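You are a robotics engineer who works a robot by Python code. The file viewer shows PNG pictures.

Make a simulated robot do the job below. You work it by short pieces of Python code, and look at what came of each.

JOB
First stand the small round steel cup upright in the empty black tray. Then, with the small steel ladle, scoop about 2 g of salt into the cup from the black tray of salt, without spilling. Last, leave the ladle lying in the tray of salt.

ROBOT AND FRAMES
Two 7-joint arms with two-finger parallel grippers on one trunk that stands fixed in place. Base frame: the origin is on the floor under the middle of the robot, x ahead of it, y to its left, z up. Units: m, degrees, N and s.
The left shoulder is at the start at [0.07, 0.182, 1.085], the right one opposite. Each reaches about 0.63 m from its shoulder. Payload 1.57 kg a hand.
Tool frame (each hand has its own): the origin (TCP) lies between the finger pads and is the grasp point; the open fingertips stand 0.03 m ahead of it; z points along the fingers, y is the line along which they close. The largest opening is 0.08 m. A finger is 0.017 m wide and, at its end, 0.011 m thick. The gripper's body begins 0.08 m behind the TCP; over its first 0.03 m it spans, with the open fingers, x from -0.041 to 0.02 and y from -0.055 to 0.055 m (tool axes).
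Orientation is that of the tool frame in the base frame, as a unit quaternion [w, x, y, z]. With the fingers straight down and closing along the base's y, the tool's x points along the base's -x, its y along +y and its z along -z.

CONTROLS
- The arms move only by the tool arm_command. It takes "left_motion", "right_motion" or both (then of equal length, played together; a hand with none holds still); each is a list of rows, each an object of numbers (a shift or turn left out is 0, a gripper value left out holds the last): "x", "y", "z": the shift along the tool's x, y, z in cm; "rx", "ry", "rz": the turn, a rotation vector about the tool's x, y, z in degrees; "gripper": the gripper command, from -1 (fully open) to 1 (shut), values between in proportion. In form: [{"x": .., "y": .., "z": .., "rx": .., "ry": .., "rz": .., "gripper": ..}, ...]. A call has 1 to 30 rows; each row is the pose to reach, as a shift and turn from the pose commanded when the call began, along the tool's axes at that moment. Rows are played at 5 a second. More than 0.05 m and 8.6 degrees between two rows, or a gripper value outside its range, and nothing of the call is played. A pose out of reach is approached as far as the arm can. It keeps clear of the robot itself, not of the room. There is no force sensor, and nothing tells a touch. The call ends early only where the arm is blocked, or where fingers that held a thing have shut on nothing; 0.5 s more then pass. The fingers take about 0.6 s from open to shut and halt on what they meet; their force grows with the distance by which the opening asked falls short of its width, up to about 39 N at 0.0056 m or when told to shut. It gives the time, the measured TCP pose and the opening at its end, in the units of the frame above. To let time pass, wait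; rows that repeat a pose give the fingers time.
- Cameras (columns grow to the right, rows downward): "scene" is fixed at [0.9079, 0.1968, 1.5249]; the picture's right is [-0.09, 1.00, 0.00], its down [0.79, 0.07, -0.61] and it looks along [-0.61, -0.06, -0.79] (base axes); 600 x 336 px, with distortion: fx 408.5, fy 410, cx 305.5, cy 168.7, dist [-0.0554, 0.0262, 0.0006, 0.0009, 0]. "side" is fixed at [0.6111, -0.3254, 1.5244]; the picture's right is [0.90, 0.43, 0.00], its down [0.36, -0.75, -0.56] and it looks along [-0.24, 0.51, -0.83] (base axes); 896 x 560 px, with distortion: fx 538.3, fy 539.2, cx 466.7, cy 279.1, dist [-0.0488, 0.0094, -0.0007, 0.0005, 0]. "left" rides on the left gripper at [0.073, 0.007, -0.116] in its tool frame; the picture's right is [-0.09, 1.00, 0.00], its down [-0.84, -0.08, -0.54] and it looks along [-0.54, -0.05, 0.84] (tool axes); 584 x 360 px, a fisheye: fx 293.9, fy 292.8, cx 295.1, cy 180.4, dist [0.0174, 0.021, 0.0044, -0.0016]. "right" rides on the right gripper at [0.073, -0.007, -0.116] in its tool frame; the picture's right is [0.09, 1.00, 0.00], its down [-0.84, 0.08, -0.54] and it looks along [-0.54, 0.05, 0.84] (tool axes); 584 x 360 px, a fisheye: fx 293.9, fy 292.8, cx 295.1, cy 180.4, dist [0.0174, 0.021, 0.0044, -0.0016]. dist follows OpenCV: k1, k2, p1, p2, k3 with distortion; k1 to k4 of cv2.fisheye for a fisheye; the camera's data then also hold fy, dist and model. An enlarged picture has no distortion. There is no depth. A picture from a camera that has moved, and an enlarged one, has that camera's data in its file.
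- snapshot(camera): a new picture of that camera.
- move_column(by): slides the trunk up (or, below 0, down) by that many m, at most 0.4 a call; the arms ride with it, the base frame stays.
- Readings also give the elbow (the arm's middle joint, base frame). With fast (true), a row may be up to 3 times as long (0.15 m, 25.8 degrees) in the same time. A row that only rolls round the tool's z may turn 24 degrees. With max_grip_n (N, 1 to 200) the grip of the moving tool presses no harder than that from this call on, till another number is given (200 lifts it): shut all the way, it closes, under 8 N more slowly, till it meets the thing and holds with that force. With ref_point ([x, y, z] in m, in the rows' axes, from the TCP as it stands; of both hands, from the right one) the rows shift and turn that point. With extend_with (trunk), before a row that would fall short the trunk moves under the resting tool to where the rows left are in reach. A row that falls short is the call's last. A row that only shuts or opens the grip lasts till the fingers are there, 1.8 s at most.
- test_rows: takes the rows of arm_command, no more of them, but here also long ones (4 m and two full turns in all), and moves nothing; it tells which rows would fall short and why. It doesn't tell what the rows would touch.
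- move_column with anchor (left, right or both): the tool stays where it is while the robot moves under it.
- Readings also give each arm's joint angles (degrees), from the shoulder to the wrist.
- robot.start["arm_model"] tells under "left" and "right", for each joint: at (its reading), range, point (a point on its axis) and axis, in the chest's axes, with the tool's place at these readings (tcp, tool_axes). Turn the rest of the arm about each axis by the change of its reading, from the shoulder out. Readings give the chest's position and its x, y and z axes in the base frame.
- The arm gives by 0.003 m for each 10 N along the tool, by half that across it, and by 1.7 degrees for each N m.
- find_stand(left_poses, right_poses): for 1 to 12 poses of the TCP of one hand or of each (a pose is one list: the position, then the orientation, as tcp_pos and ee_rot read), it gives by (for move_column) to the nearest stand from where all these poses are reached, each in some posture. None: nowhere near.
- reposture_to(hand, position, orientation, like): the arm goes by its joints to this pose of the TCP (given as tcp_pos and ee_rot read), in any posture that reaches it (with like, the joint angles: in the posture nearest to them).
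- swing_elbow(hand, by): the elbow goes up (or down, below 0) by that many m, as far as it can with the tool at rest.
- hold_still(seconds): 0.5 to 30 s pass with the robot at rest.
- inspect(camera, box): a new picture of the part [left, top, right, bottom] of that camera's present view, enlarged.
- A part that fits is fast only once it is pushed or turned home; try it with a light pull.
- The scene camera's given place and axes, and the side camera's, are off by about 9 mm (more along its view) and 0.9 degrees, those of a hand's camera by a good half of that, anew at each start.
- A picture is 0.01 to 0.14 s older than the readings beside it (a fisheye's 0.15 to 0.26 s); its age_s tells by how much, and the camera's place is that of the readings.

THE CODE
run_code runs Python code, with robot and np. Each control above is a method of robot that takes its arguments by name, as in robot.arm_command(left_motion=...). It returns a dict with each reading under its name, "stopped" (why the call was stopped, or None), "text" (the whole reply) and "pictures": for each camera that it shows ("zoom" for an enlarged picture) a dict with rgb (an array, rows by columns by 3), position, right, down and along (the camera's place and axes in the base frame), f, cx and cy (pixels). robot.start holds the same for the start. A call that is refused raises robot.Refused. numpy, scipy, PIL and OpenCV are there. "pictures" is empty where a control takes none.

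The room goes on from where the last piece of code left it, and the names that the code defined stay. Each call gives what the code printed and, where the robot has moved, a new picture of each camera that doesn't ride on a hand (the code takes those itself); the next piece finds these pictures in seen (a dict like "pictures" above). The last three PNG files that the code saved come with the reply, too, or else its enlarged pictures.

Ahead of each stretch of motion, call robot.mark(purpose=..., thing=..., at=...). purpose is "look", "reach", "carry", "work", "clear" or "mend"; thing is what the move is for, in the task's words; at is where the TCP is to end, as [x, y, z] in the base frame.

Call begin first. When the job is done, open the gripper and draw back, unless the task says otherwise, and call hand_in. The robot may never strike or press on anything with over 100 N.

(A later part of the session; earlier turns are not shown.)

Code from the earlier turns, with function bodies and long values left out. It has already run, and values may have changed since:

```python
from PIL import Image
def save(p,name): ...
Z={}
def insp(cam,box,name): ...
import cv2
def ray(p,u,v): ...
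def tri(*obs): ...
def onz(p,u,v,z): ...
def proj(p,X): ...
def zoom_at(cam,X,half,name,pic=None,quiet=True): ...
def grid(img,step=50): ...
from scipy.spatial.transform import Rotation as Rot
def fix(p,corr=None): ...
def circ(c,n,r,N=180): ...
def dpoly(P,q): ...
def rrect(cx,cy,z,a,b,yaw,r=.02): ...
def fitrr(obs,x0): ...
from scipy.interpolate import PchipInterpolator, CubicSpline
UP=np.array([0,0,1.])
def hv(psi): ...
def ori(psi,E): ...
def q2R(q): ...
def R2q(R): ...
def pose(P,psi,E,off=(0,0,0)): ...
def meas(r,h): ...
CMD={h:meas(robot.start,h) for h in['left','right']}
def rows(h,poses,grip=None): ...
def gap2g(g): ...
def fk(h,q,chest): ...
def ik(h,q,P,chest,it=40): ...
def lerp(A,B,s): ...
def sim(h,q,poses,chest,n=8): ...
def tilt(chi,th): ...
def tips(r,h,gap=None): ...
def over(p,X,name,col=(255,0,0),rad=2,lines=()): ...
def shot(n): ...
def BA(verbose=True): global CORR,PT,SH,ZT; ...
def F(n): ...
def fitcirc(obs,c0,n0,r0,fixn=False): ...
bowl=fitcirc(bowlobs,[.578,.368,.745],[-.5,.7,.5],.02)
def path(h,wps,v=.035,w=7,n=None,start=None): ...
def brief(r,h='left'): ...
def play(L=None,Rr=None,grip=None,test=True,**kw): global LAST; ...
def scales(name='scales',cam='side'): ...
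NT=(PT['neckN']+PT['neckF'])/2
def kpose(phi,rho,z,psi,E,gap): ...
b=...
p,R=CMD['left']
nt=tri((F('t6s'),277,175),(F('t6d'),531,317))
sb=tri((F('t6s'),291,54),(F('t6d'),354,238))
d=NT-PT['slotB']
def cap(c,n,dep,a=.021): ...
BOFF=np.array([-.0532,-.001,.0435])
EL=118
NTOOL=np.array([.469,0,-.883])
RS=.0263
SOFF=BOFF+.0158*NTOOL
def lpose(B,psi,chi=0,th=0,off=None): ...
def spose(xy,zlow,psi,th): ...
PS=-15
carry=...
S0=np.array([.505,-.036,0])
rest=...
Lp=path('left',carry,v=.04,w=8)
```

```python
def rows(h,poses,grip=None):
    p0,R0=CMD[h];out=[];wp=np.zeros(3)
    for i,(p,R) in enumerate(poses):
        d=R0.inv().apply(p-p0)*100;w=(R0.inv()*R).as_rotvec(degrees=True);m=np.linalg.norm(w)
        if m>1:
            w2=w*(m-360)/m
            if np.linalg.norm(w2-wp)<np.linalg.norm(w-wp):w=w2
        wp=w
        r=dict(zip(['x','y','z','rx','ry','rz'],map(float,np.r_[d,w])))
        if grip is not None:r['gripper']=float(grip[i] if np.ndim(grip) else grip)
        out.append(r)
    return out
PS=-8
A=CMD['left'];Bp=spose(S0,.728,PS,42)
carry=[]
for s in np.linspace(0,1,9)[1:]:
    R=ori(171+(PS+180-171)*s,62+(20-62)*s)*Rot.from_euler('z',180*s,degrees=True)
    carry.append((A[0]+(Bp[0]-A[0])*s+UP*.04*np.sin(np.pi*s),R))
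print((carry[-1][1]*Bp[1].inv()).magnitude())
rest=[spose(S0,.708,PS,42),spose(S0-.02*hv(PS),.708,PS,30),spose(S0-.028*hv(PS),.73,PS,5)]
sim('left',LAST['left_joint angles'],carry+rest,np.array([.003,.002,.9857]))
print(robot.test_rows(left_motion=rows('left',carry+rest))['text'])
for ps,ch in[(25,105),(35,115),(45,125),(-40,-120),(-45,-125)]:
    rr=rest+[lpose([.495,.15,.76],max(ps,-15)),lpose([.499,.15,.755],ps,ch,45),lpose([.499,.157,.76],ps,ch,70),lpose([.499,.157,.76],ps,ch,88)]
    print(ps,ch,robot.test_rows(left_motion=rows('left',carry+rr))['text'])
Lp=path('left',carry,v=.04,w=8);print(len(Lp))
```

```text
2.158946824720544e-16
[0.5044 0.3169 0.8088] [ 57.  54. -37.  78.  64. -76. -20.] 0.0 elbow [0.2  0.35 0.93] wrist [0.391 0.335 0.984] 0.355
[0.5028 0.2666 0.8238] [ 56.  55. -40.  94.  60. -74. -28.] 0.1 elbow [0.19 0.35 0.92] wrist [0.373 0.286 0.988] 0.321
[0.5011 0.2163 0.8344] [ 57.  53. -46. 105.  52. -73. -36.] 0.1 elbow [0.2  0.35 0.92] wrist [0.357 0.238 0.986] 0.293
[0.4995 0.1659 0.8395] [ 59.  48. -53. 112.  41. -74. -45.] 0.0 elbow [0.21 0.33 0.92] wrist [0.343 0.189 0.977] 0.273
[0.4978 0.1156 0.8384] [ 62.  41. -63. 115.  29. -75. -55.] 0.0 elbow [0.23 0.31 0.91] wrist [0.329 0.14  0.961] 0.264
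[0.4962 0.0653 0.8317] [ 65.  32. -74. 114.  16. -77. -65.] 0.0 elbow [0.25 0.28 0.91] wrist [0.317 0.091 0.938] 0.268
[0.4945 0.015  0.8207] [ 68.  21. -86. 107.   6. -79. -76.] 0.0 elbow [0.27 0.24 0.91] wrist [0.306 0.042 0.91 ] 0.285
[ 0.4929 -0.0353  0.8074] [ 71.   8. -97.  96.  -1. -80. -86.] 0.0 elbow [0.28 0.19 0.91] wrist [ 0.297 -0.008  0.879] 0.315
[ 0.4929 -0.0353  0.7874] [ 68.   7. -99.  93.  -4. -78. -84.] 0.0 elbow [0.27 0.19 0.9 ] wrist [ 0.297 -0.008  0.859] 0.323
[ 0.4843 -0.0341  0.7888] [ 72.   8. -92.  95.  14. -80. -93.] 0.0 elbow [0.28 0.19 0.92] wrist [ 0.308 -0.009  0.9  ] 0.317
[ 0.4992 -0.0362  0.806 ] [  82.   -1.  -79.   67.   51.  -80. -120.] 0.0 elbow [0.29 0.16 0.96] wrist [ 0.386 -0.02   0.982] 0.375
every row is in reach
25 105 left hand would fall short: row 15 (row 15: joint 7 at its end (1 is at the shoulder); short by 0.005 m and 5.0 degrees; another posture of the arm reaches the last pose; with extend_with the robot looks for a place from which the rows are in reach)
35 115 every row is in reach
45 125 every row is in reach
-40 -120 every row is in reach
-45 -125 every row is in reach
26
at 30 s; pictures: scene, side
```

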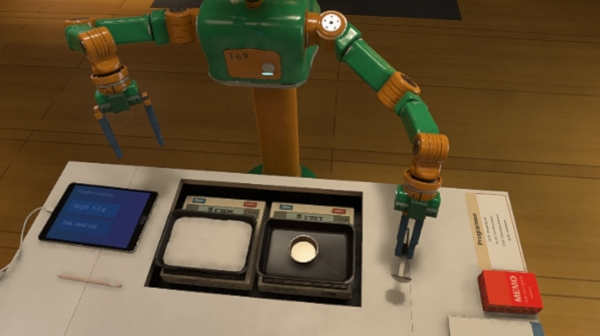

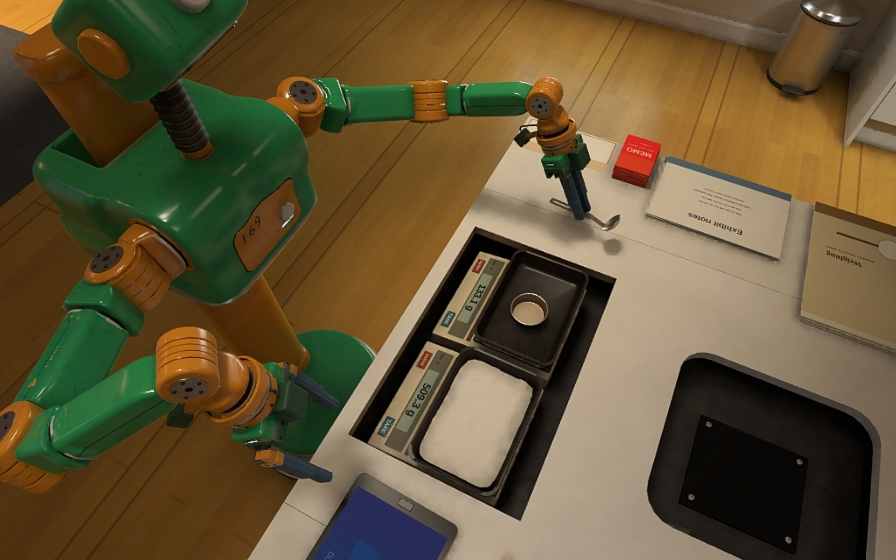

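```python
Lp=path('left',carry,v=.04,w=8,n=27)
robot.mark(purpose='carry',thing='small steel ladle',at=Lp[-1][0].tolist())
r=play(Lp)
def Bc():return CMD['left'][0]+CMD['left'][1].apply(BOFF)
def Bn():return CMD['left'][1].apply(NTOOL)
def look(tag,hs=40,hd=60,ov=False):
    c=Bc()-.008*UP
    for cam,hh,k in[('scene',hs,'s'),('side',hd,'d')]:
        over(zoom_at(cam,c,hh,tag+k),[],tag+k,lines=[circ(Bc(),Bn(),.021)] if ov else [])
look('t7',ov=True)
over(zoom_at('right',Bc()-.01*UP,50,'t7r'),[],'t7r',lines=[circ(Bc(),Bn(),.021)])
```

```text
t 36.4 stopped None pos [ 0.4928 -0.0358  0.8085] err mm [-0.1 -0.5  1.1] rot err [-0.1  0.2 -0.2] gap 0.013 q [71.0, 8.6, -96.9, 97.0, -0.8, -80.6, -85.8] elbow [0.2762, 0.1943, 0.9133] chest 0.9861
at 36 s; pictures: scene, side, t7s.png, t7d.png, t7r.png
```

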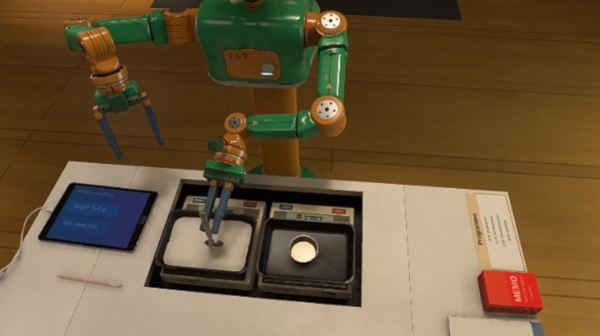

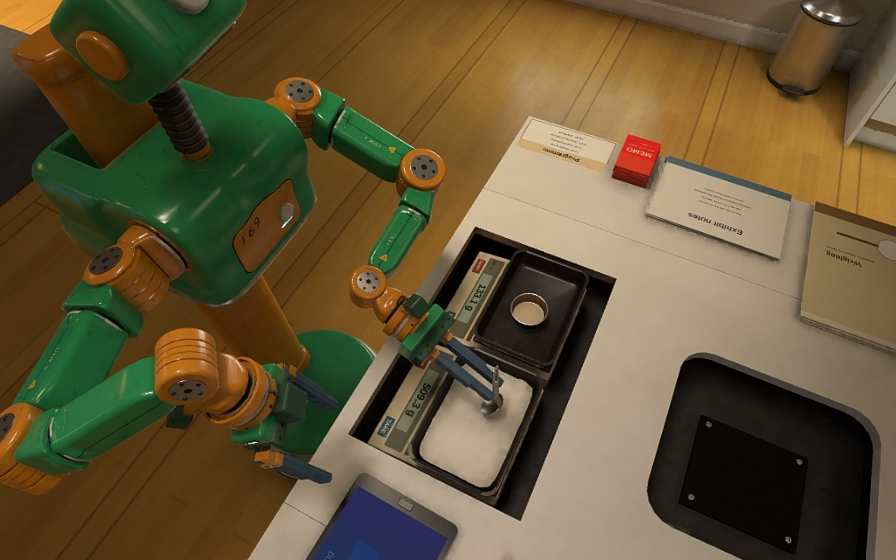

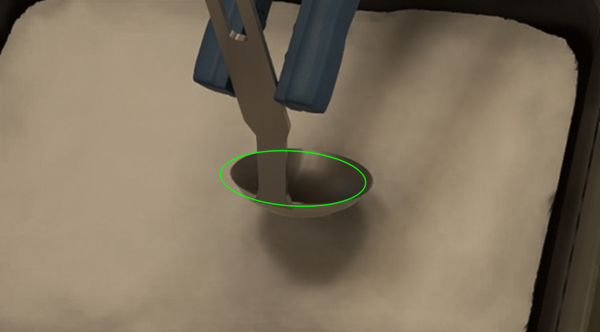

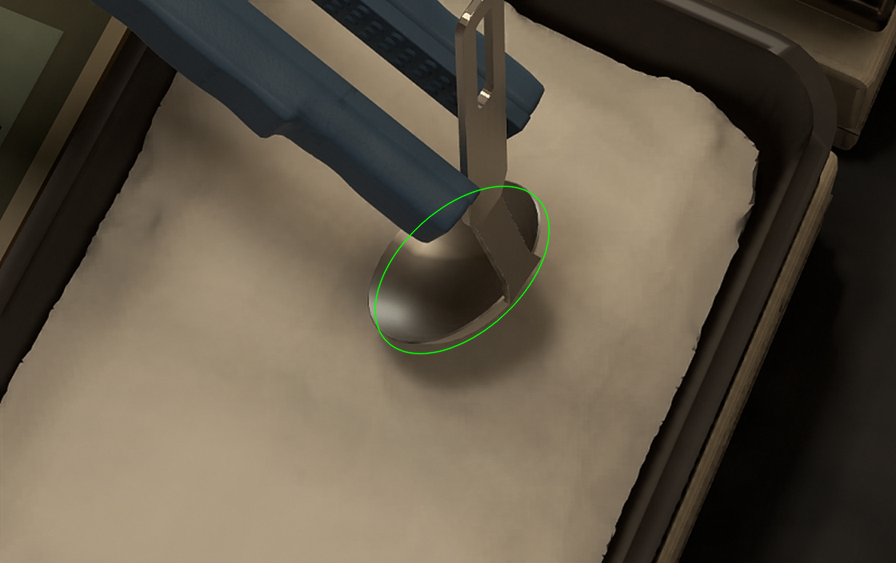

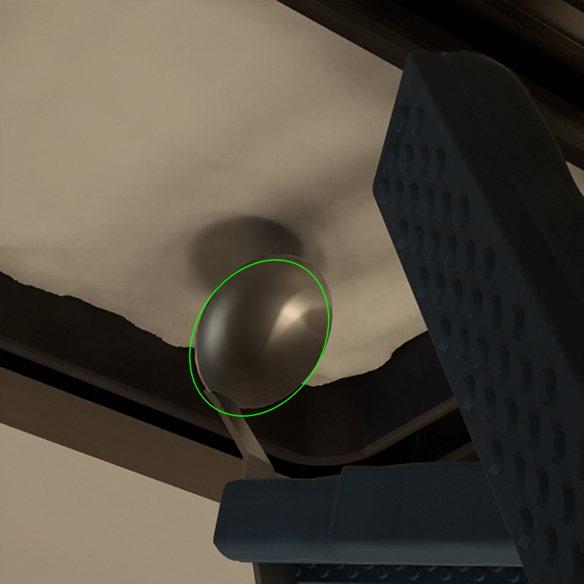

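```python
b=fitcirc({'t7s':[(229,173),(373,181),(305,150),(345,158),(245,156)],'t7d':[(369,297),(385,251),(510,181),(545,215),(385,336)],'t7r':[(280,254),(332,305),(196,345),(222,285),(310,378),(245,409)]},Bc(),Bn(),.021);print(Bc(),Bn())
sh=fitcirc({'t7s':[(259,235),(310,284),(364,245),(275,268),(345,274)],'t7d':[(460,387),(415,374),(510,372),(545,335)],'t7r':[(250,215),(191,255),(302,245),(210,226),(285,224)]},[.515,-.035,.714],UP,.017,True)
def ortho(n,z,c=(.51,-.036),half=.04,px=280):
    g=np.linspace(-half,half,px);Y,X=np.meshgrid(c[1]+g,c[0]+g)
    uv=proj(F(n),np.stack([X.ravel(),Y.ravel(),np.full(X.size,z)],1)).reshape(px,px,2).astype(np.float32)
    im=cv2.remap(np.asarray(Z[n]['rgb']).astype(np.uint8),uv[...,0],uv[...,1],1);im[::35,:,1]=200;im[:,::35,1]=200;return im
Image.fromarray(np.vstack([np.hstack([ortho(n,z) for n in['t7s','t7d','t7r']]) for z in(.712,.715,.718)])).save('ortho.png')
```

```text
[ 0.5143 -0.0361  0.7409  0.021  -0.6527  0.0997  0.7511] [ 1.5  1.   0.4  0.   0.4  1.3  1.8  0.5  0.1  0.2  0.1  2.5  0.5  0.2
  0.8  0.  -0. ]
[ 0.5155 -0.0375  0.7426] [-0.6628  0.0932  0.7427]
[ 0.5188 -0.0359  0.7119  0.015 ] [3.8 1.7 1.6 0.6 3.3 1.9 3.8 5.  0.4 0.7 1.  1.9 0.  1.6]
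at 36 s; pictures: ortho.png
```

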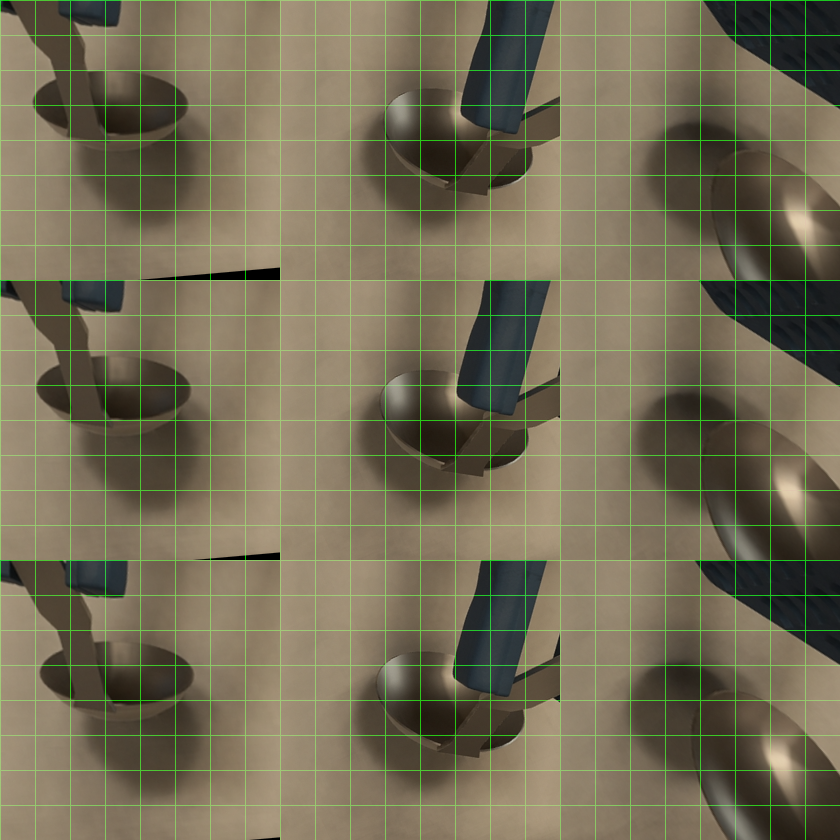

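```python
def scoop(S,keys,n):
    k=np.array(keys,float);f=PchipInterpolator(k[:,0],k[:,1:])
    return [spose(S-d*hv(PS),z,PS,th) for d,z,th in f(np.linspace(0,k[-1,0],n+1)[1:])]
Lp=scoop(S0,[(0,0,.728,42),(4,-.008,.714,42),(7,-.002,.7072,41),(13,.018,.7072,30),(17,.024,.713,15),(21,.025,.728,8)],21)
robot.mark(purpose='work',thing='salt',at=Lp[-1][0].tolist())
r=play(Lp)
import time
def bowlview(tag):
    ims=[]
    for cam,hh in[('right',48),('left',50)]:
        p=zoom_at(cam,Bc()-.004*UP,hh,tag+cam[0]);ims.append(np.asarray(p['rgb']).astype(np.uint8))
    Image.fromarray(np.hstack(ims)).save(tag+'b.png')
bowlview('t8');save(zoom_at('side',Bc(),70,'t8d'),'t8d.png');scales()
```

```text
t 41.0 stopped None pos [ 0.4992 -0.0369  0.8032] err mm [-0.4 -0.7 -1.9] rot err [ 0.2 -0.3 -0.1] gap 0.013 q [81.6, 1.1, -80.6, 73.0, 46.9, -79.5, -116.4] elbow [0.2864, 0.165, 0.9587] chest 0.9861
at 42 s; pictures: scene, side, t8b.png, t8d.png, scales.png
```

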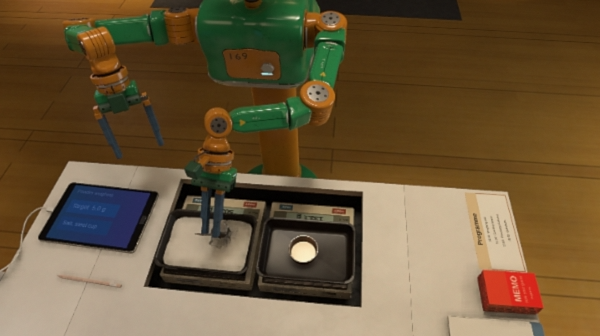

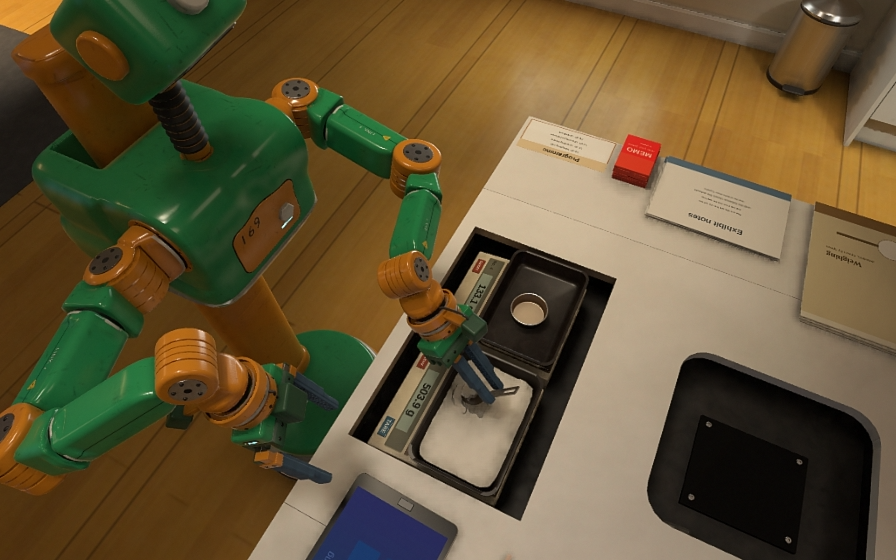

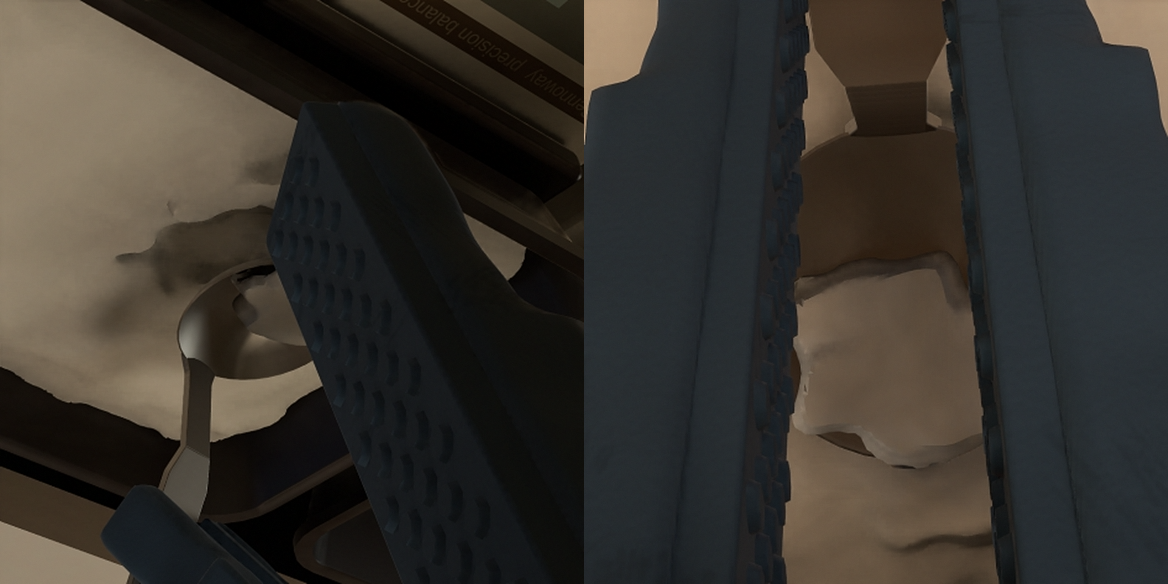

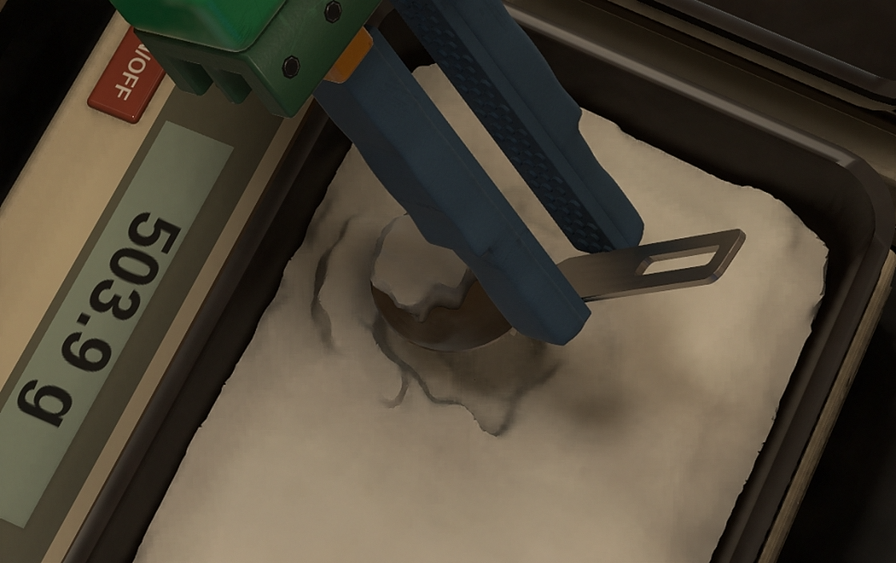

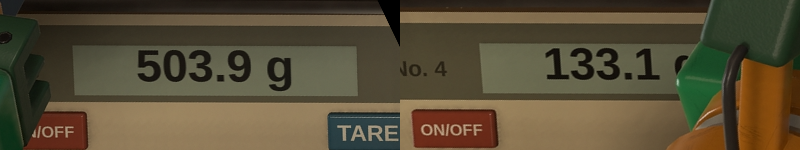

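```python
r=robot.hold_still(seconds=1.0);print(r['time_s'])
save(zoom_at('side',Bc(),40,'t8d'),'t8d.png');save(zoom_at('scene',Bc(),35,'t8s'),'t8s.png');scales()
```

```text
43.1
at 43 s; pictures: scene, side, t8d.png, t8s.png, scales.png
```

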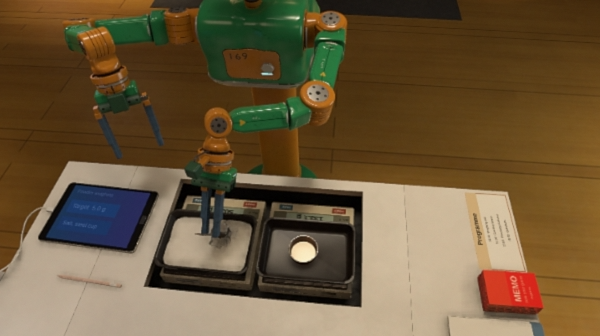

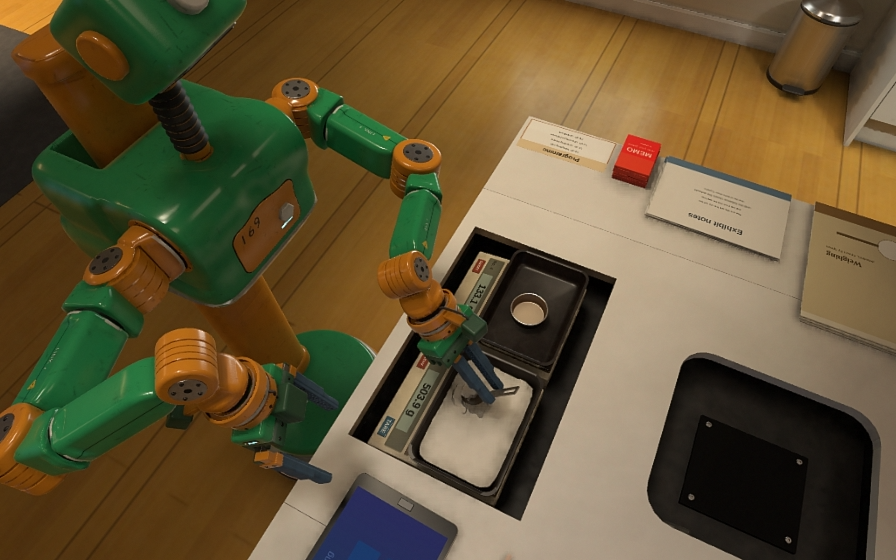

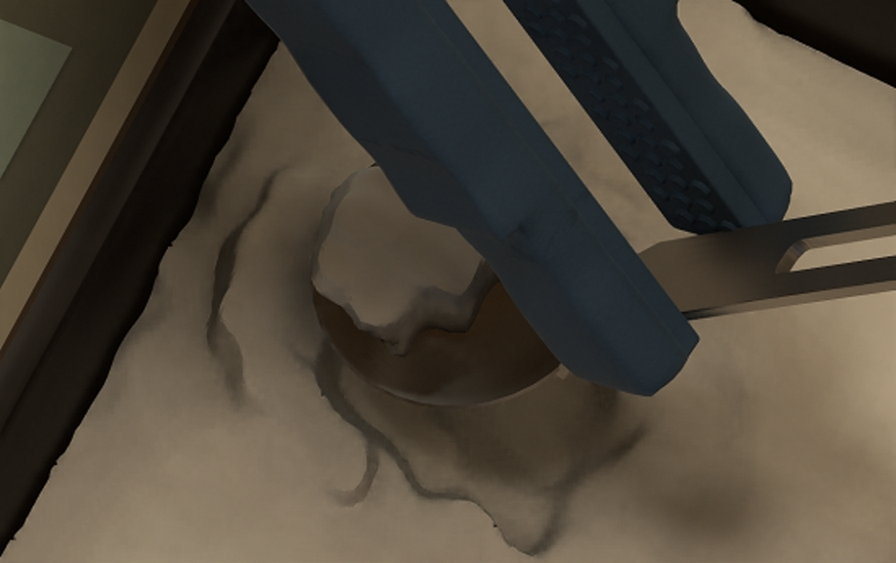

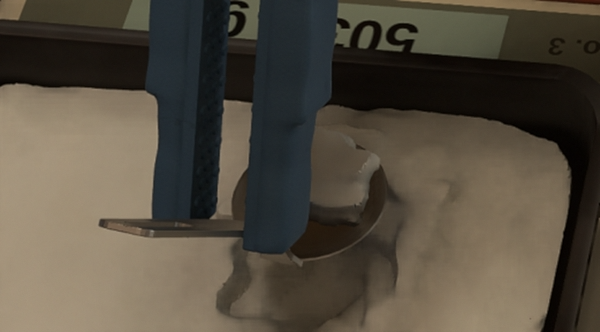

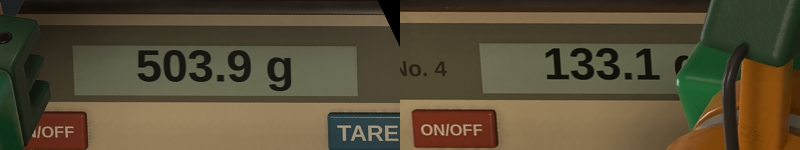

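```python
S1=S0-.025*hv(PS);TH=8
def trim(th,n,wait=.6):
    global TH
    Lp=[spose(S1+hv(PS)*.0003*(t-8),.728-.0001*(min(t,38)-8),PS,t) for t in np.linspace(TH,th,n+1)[1:]];TH=th
    robot.mark(purpose='work',thing='salt',at=Lp[-1][0].tolist())
    play(Lp,test=False);time.sleep(wait)
    bowlview('t9');scales()
trim(22,7)
```

```text
t 44.7 stopped None pos [ 0.4916 -0.0344  0.8064] err mm [ 0.6  0.6 -0.6] rot err [-0.1  0.2  0.1] gap 0.013 q [77.8, 7.0, -86.6, 91.1, 29.0, -80.3, -100.8] elbow [0.2856, 0.1856, 0.9398] chest 0.9861
at 45 s; pictures: scene, side, t9b.png, scales.png
```

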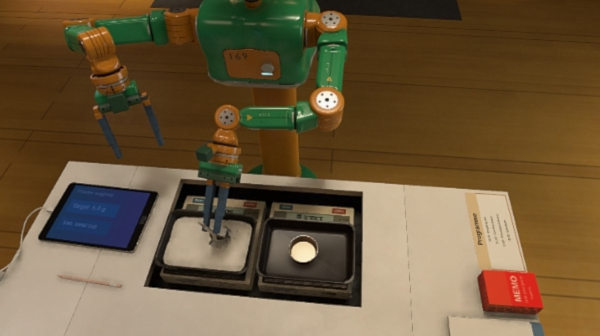

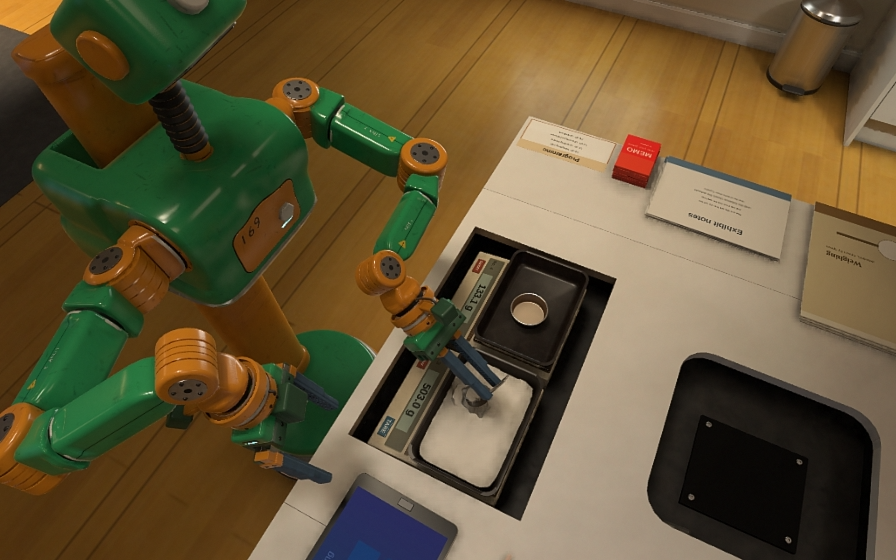

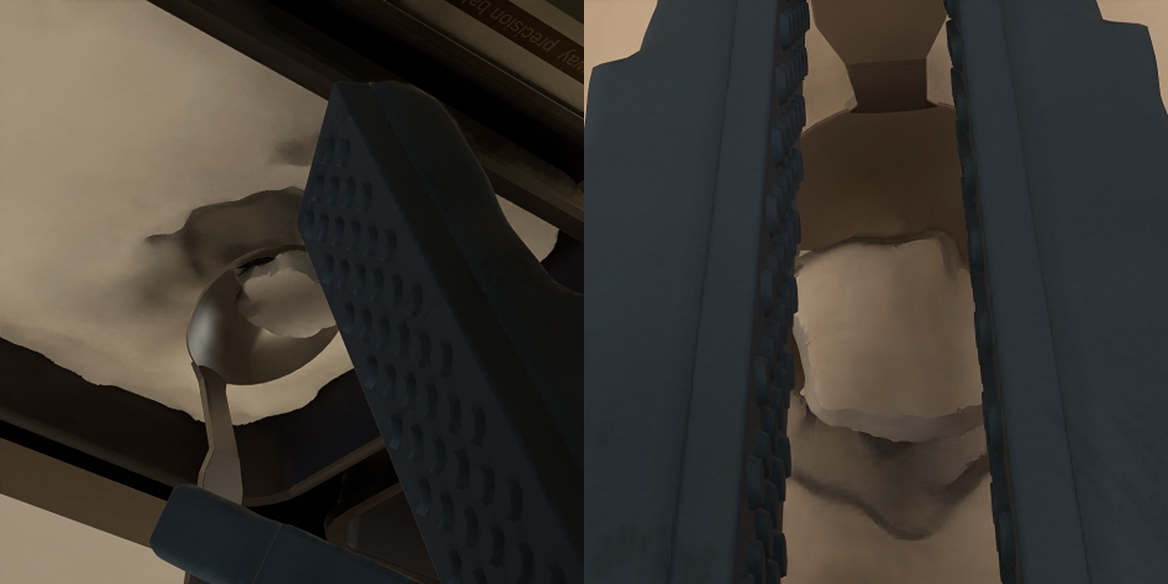

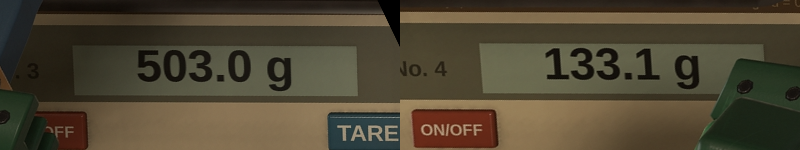

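```python
def series(n,dt):
    ims=[]
    for i in range(n):
        r=robot.hold_still(seconds=dt);scales('tmp');im=np.array(Image.open('tmp.png'))[35:105].copy()
        cv2.putText(im,str(r['time_s']),(2,20),0,.6,(255,255,0),2);ims.append(im)
    import os;os.remove('tmp.png')
    Image.fromarray(np.vstack(ims)).save('series.png')
series(4,.5)
save(zoom_at('side',Bc(),40,'t9d'),'t9d.png');save(zoom_at('scene',Bc(),35,'t9s'),'t9s.png')
```

```text
at 47 s; pictures: scene, side, series.png, t9d.png, t9s.png
```

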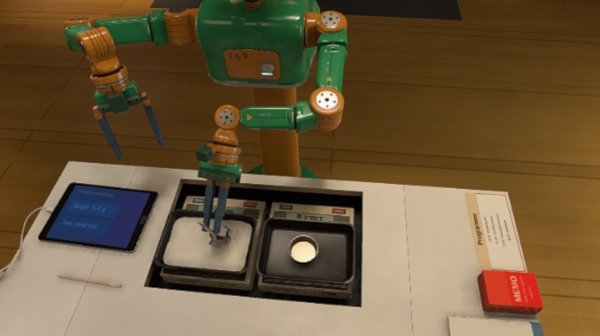

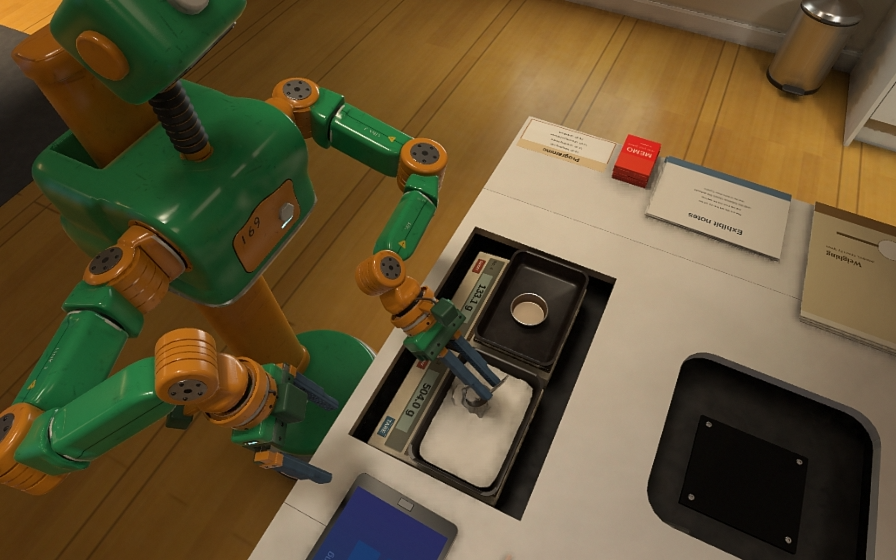

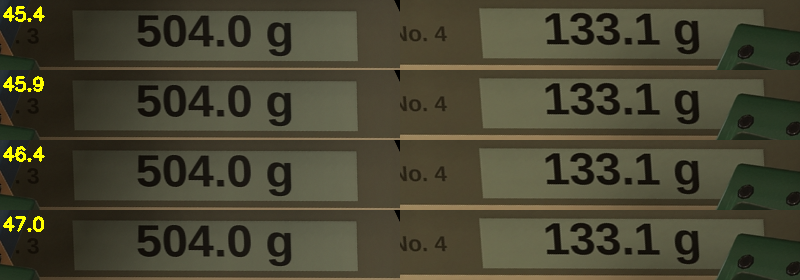

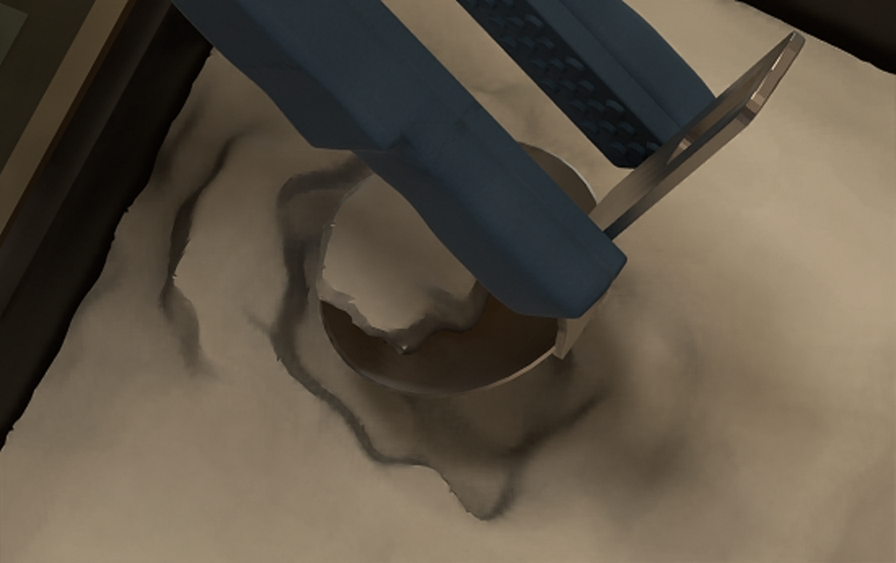

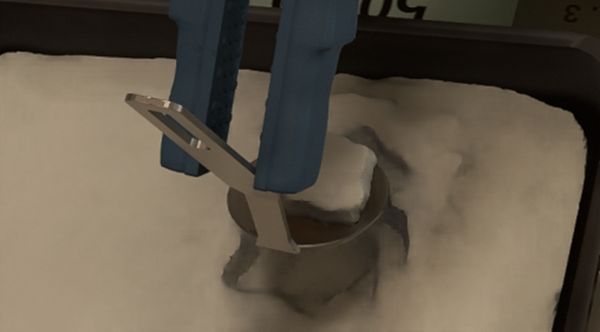

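```python
def trim(th,n,wait=1.0):
    global TH
    Lp=[spose(S1+hv(PS)*.0003*(t-8),.728-.0001*(min(t,30)-8),PS,t) for t in np.linspace(TH,th,n+1)[1:]];TH=th
    robot.mark(purpose='work',thing='salt',at=Lp[-1][0].tolist())
    play(Lp,test=False);robot.hold_still(seconds=wait)
    bowlview('t9');scales()
trim(32,6)
```

```text
t 48.6 stopped None pos [ 0.4849 -0.0338  0.8069] err mm [0.3 0.3 0.4] rot err [0.1 0.2 0.1] gap 0.013 q [75.7, 8.8, -93.5, 98.3, 15.0, -81.6, -90.8] elbow [0.2827, 0.1953, 0.929] chest 0.9871
at 50 s; pictures: scene, side, t9b.png, scales.png
```

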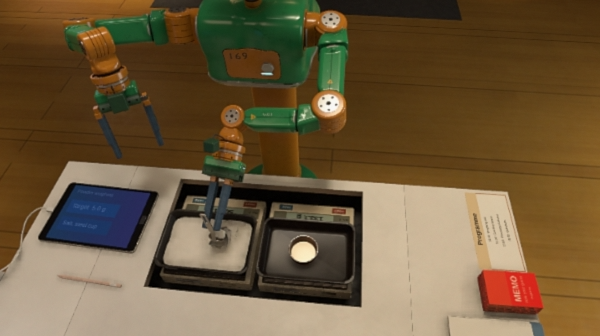

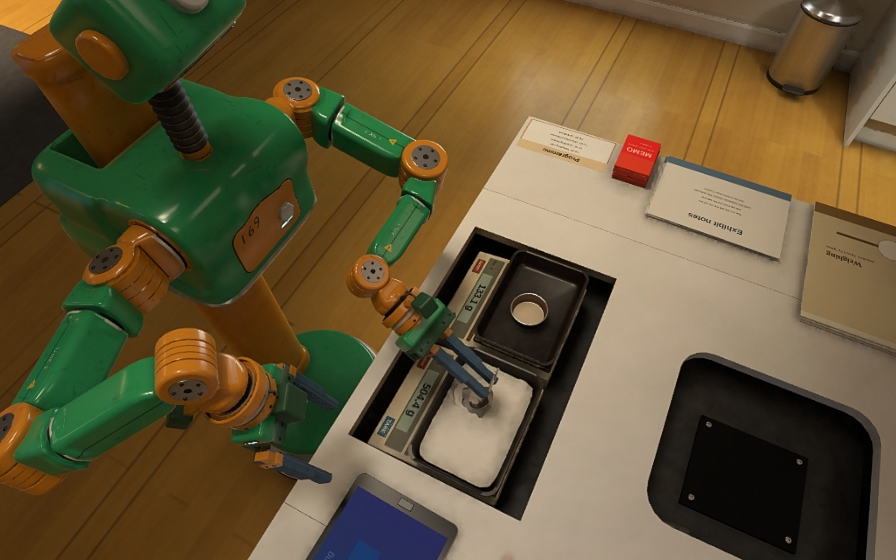

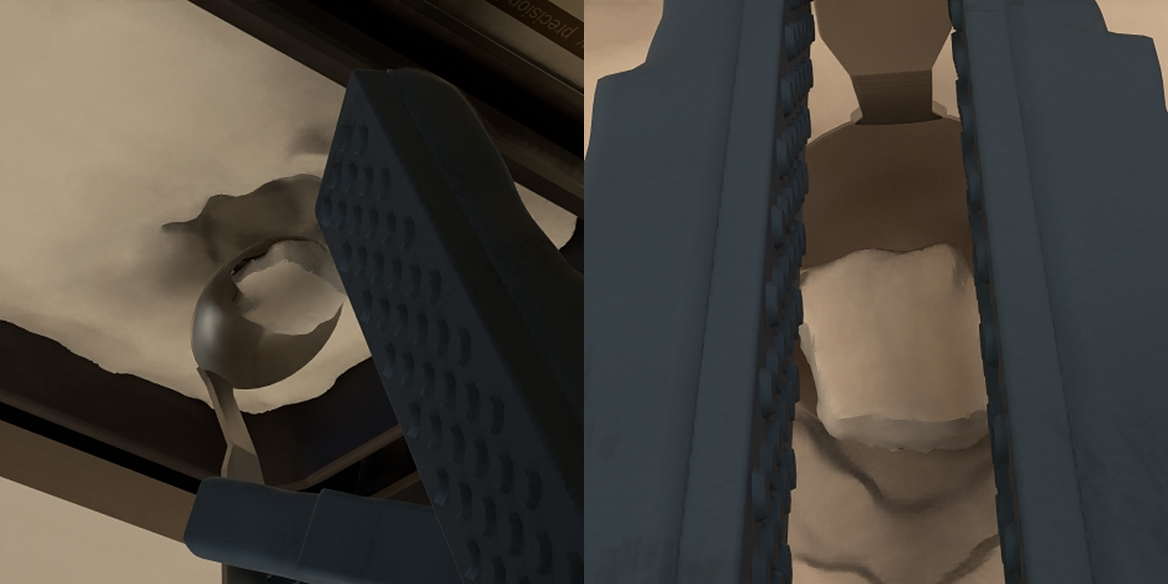

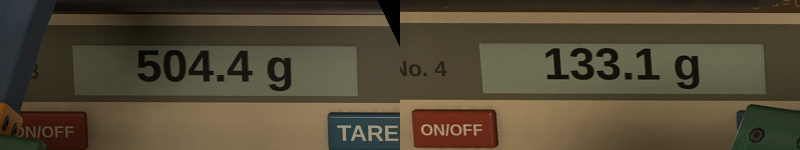

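```python
trim(39,6)
```

```text
t 51.2 stopped None pos [ 0.48   -0.0328  0.8068] err mm [-0.1  0.7  1. ] rot err [0.1 0.1 0.1] gap 0.013 q [73.1, 9.2, -97.8, 100.8, 4.0, -83.5, -85.4] elbow [0.2778, 0.1952, 0.9189] chest 0.9871
at 52 s; pictures: scene, side, t9b.png, scales.png
```

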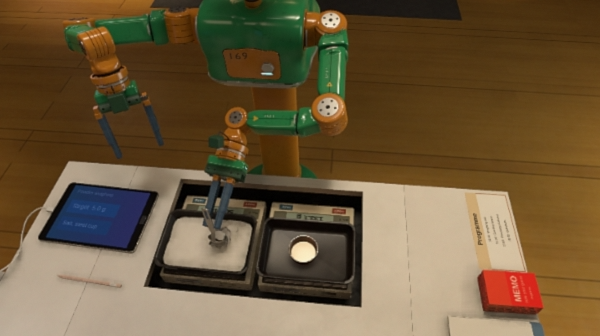

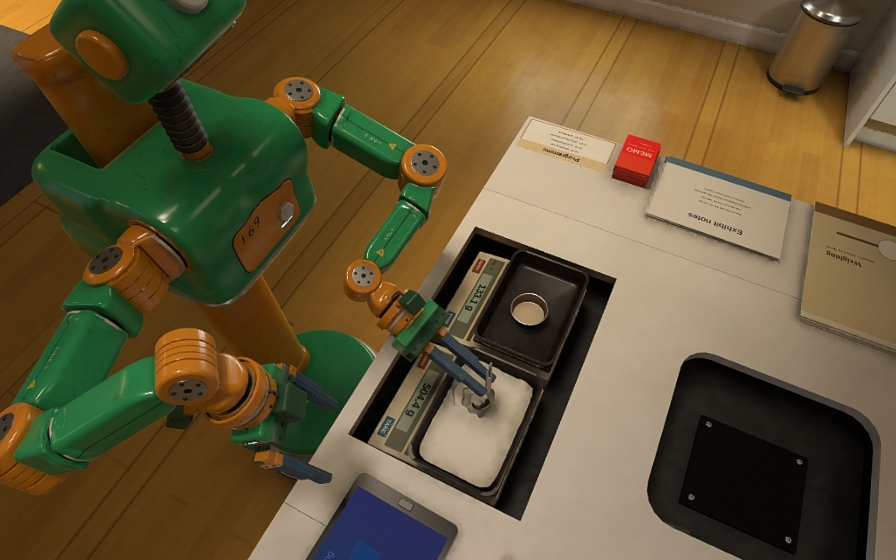

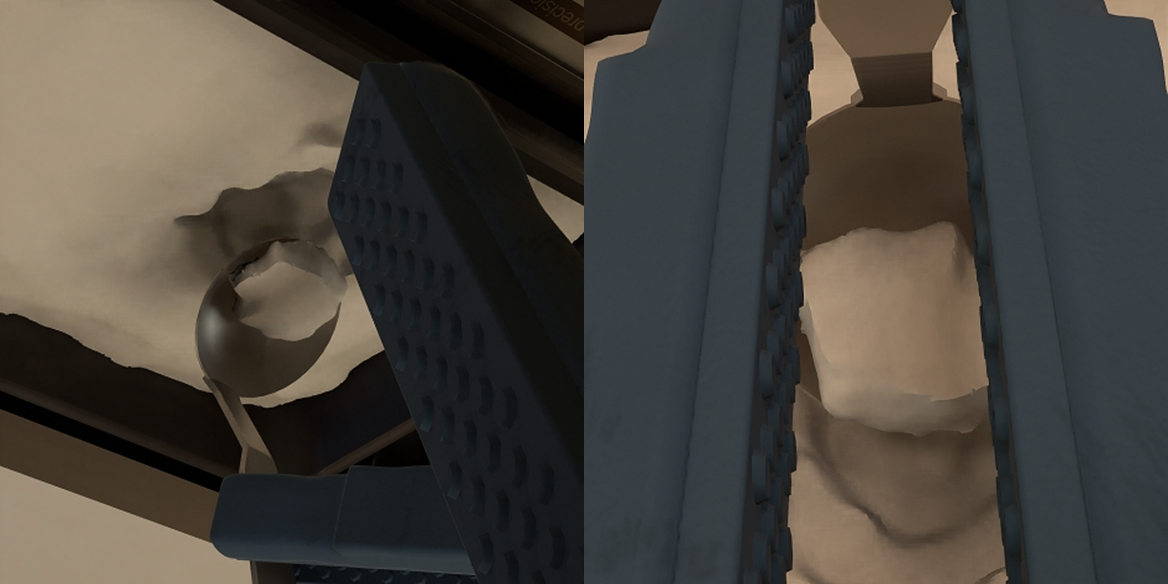

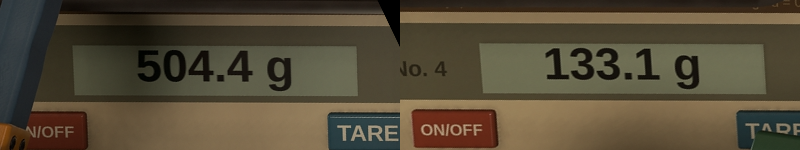

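```python
trim(45,6)
```

```text
t 54.0 stopped None pos [ 0.4762 -0.0333  0.8039] err mm [-0.2 -0.3 -0.6] rot err [ 0.2  0.  -0.1] gap 0.013 q [70.7, 8.9, -101.7, 101.0, -5.6, -85.2, -81.1] elbow [0.2756, 0.1946, 0.9064] chest 0.9871
at 55 s; pictures: scene, side, t9b.png, scales.png
```

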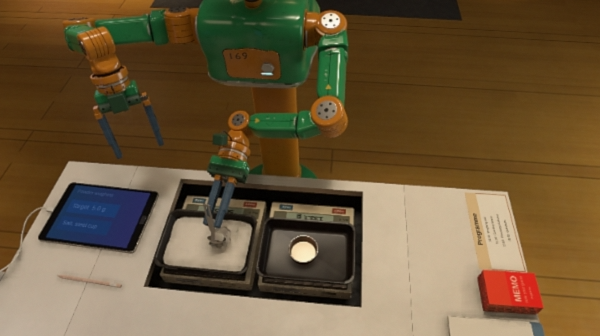

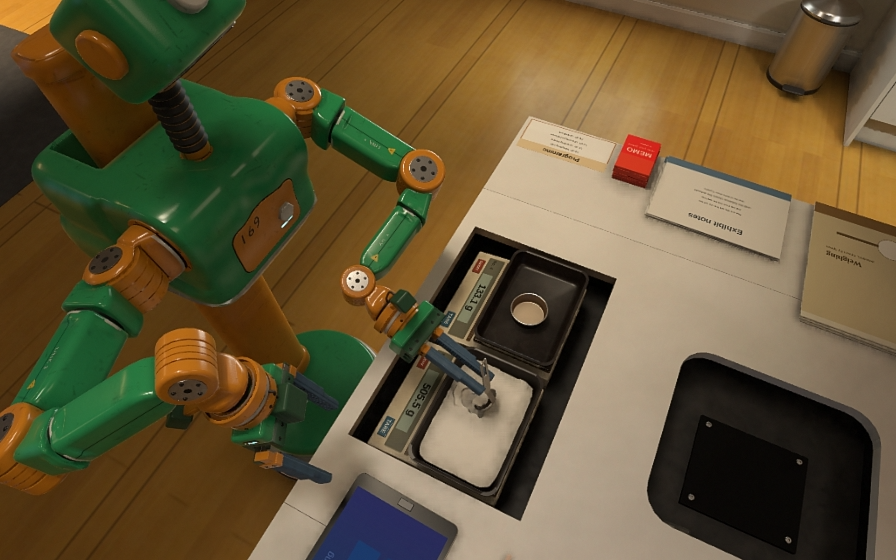

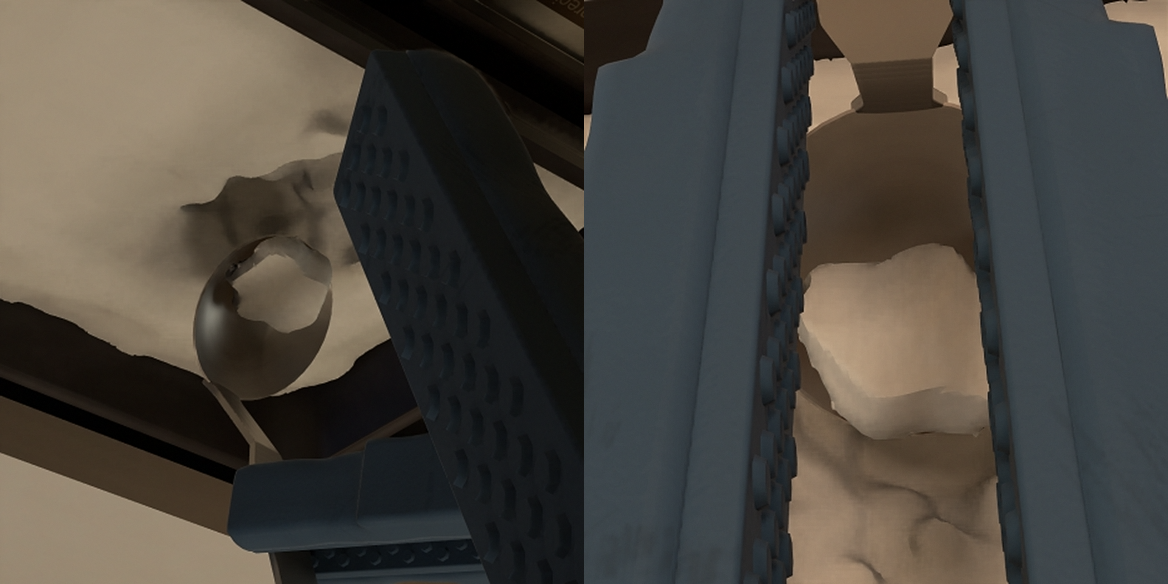

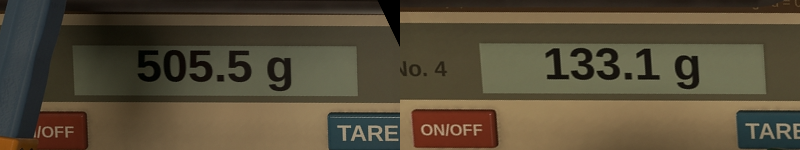

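```python
trim(48.5,4)
```

```text
t 56.3 stopped None pos [ 0.4738 -0.0322  0.8037] err mm [-0.5  0.5  0.2] rot err [-0.1  0.1 -0.1] gap 0.013 q [69.2, 8.9, -103.8, 100.7, -10.9, -86.0, -78.4] elbow [0.2725, 0.1962, 0.9013] chest 0.9871
at 57 s; pictures: scene, side, t9b.png, scales.png
```

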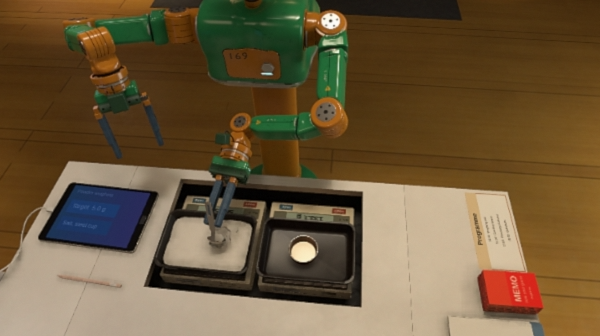

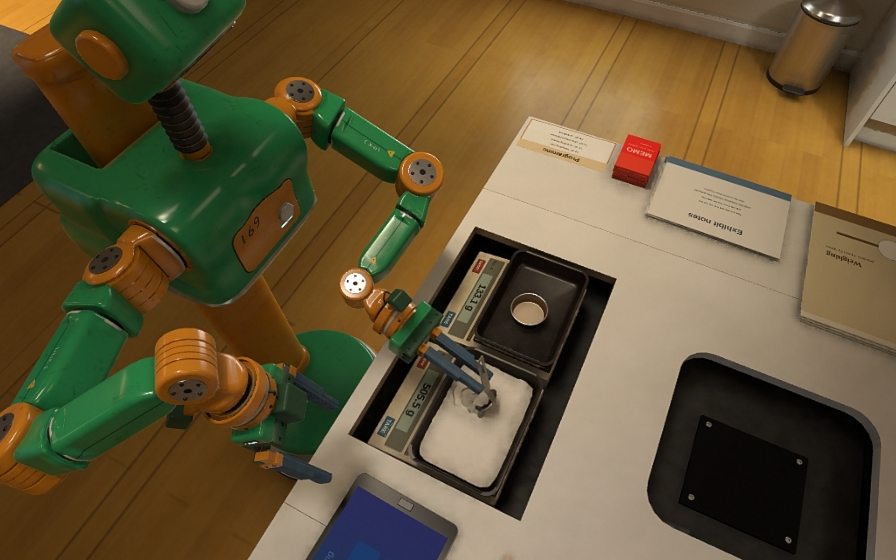

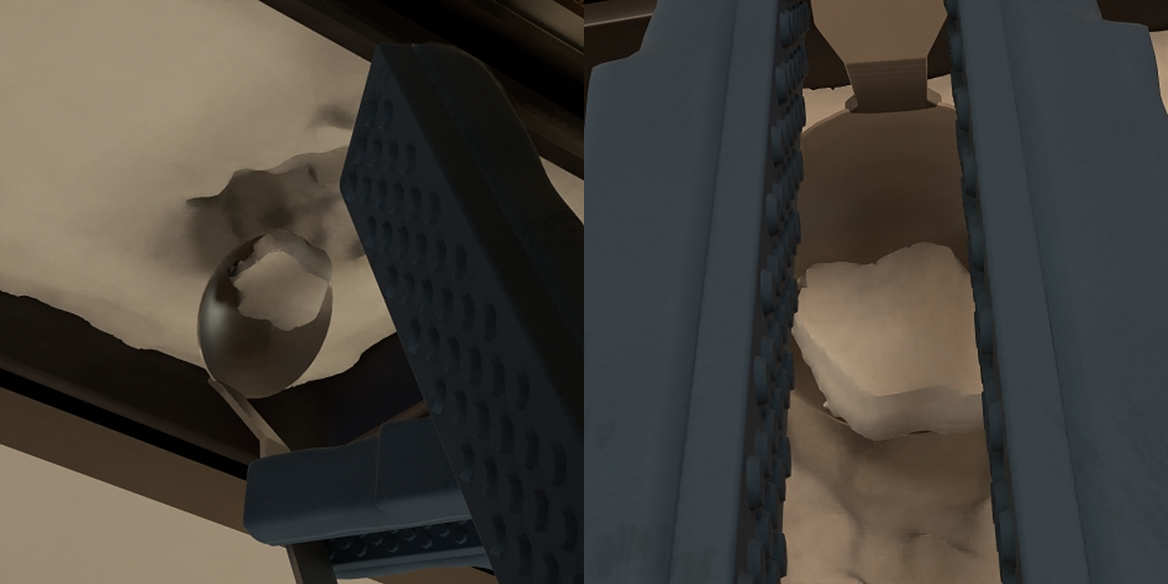

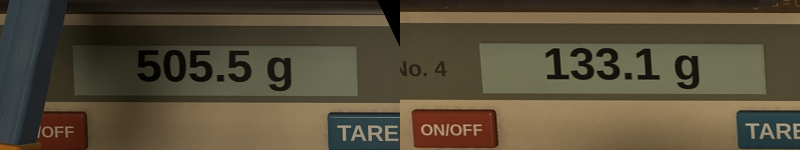

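```python
trim(52,4)
```

```text
t 58.5 stopped None pos [ 0.4725 -0.0321  0.8031] err mm [0.3 0.3 0.8] rot err [-0.   0.2  0. ] gap 0.013 q [67.9, 8.4, -105.8, 99.7, -15.8, -87.0, -76.4] elbow [0.2715, 0.1911, 0.8971] chest 0.9871
at 60 s; pictures: scene, side, t9b.png, scales.png
```

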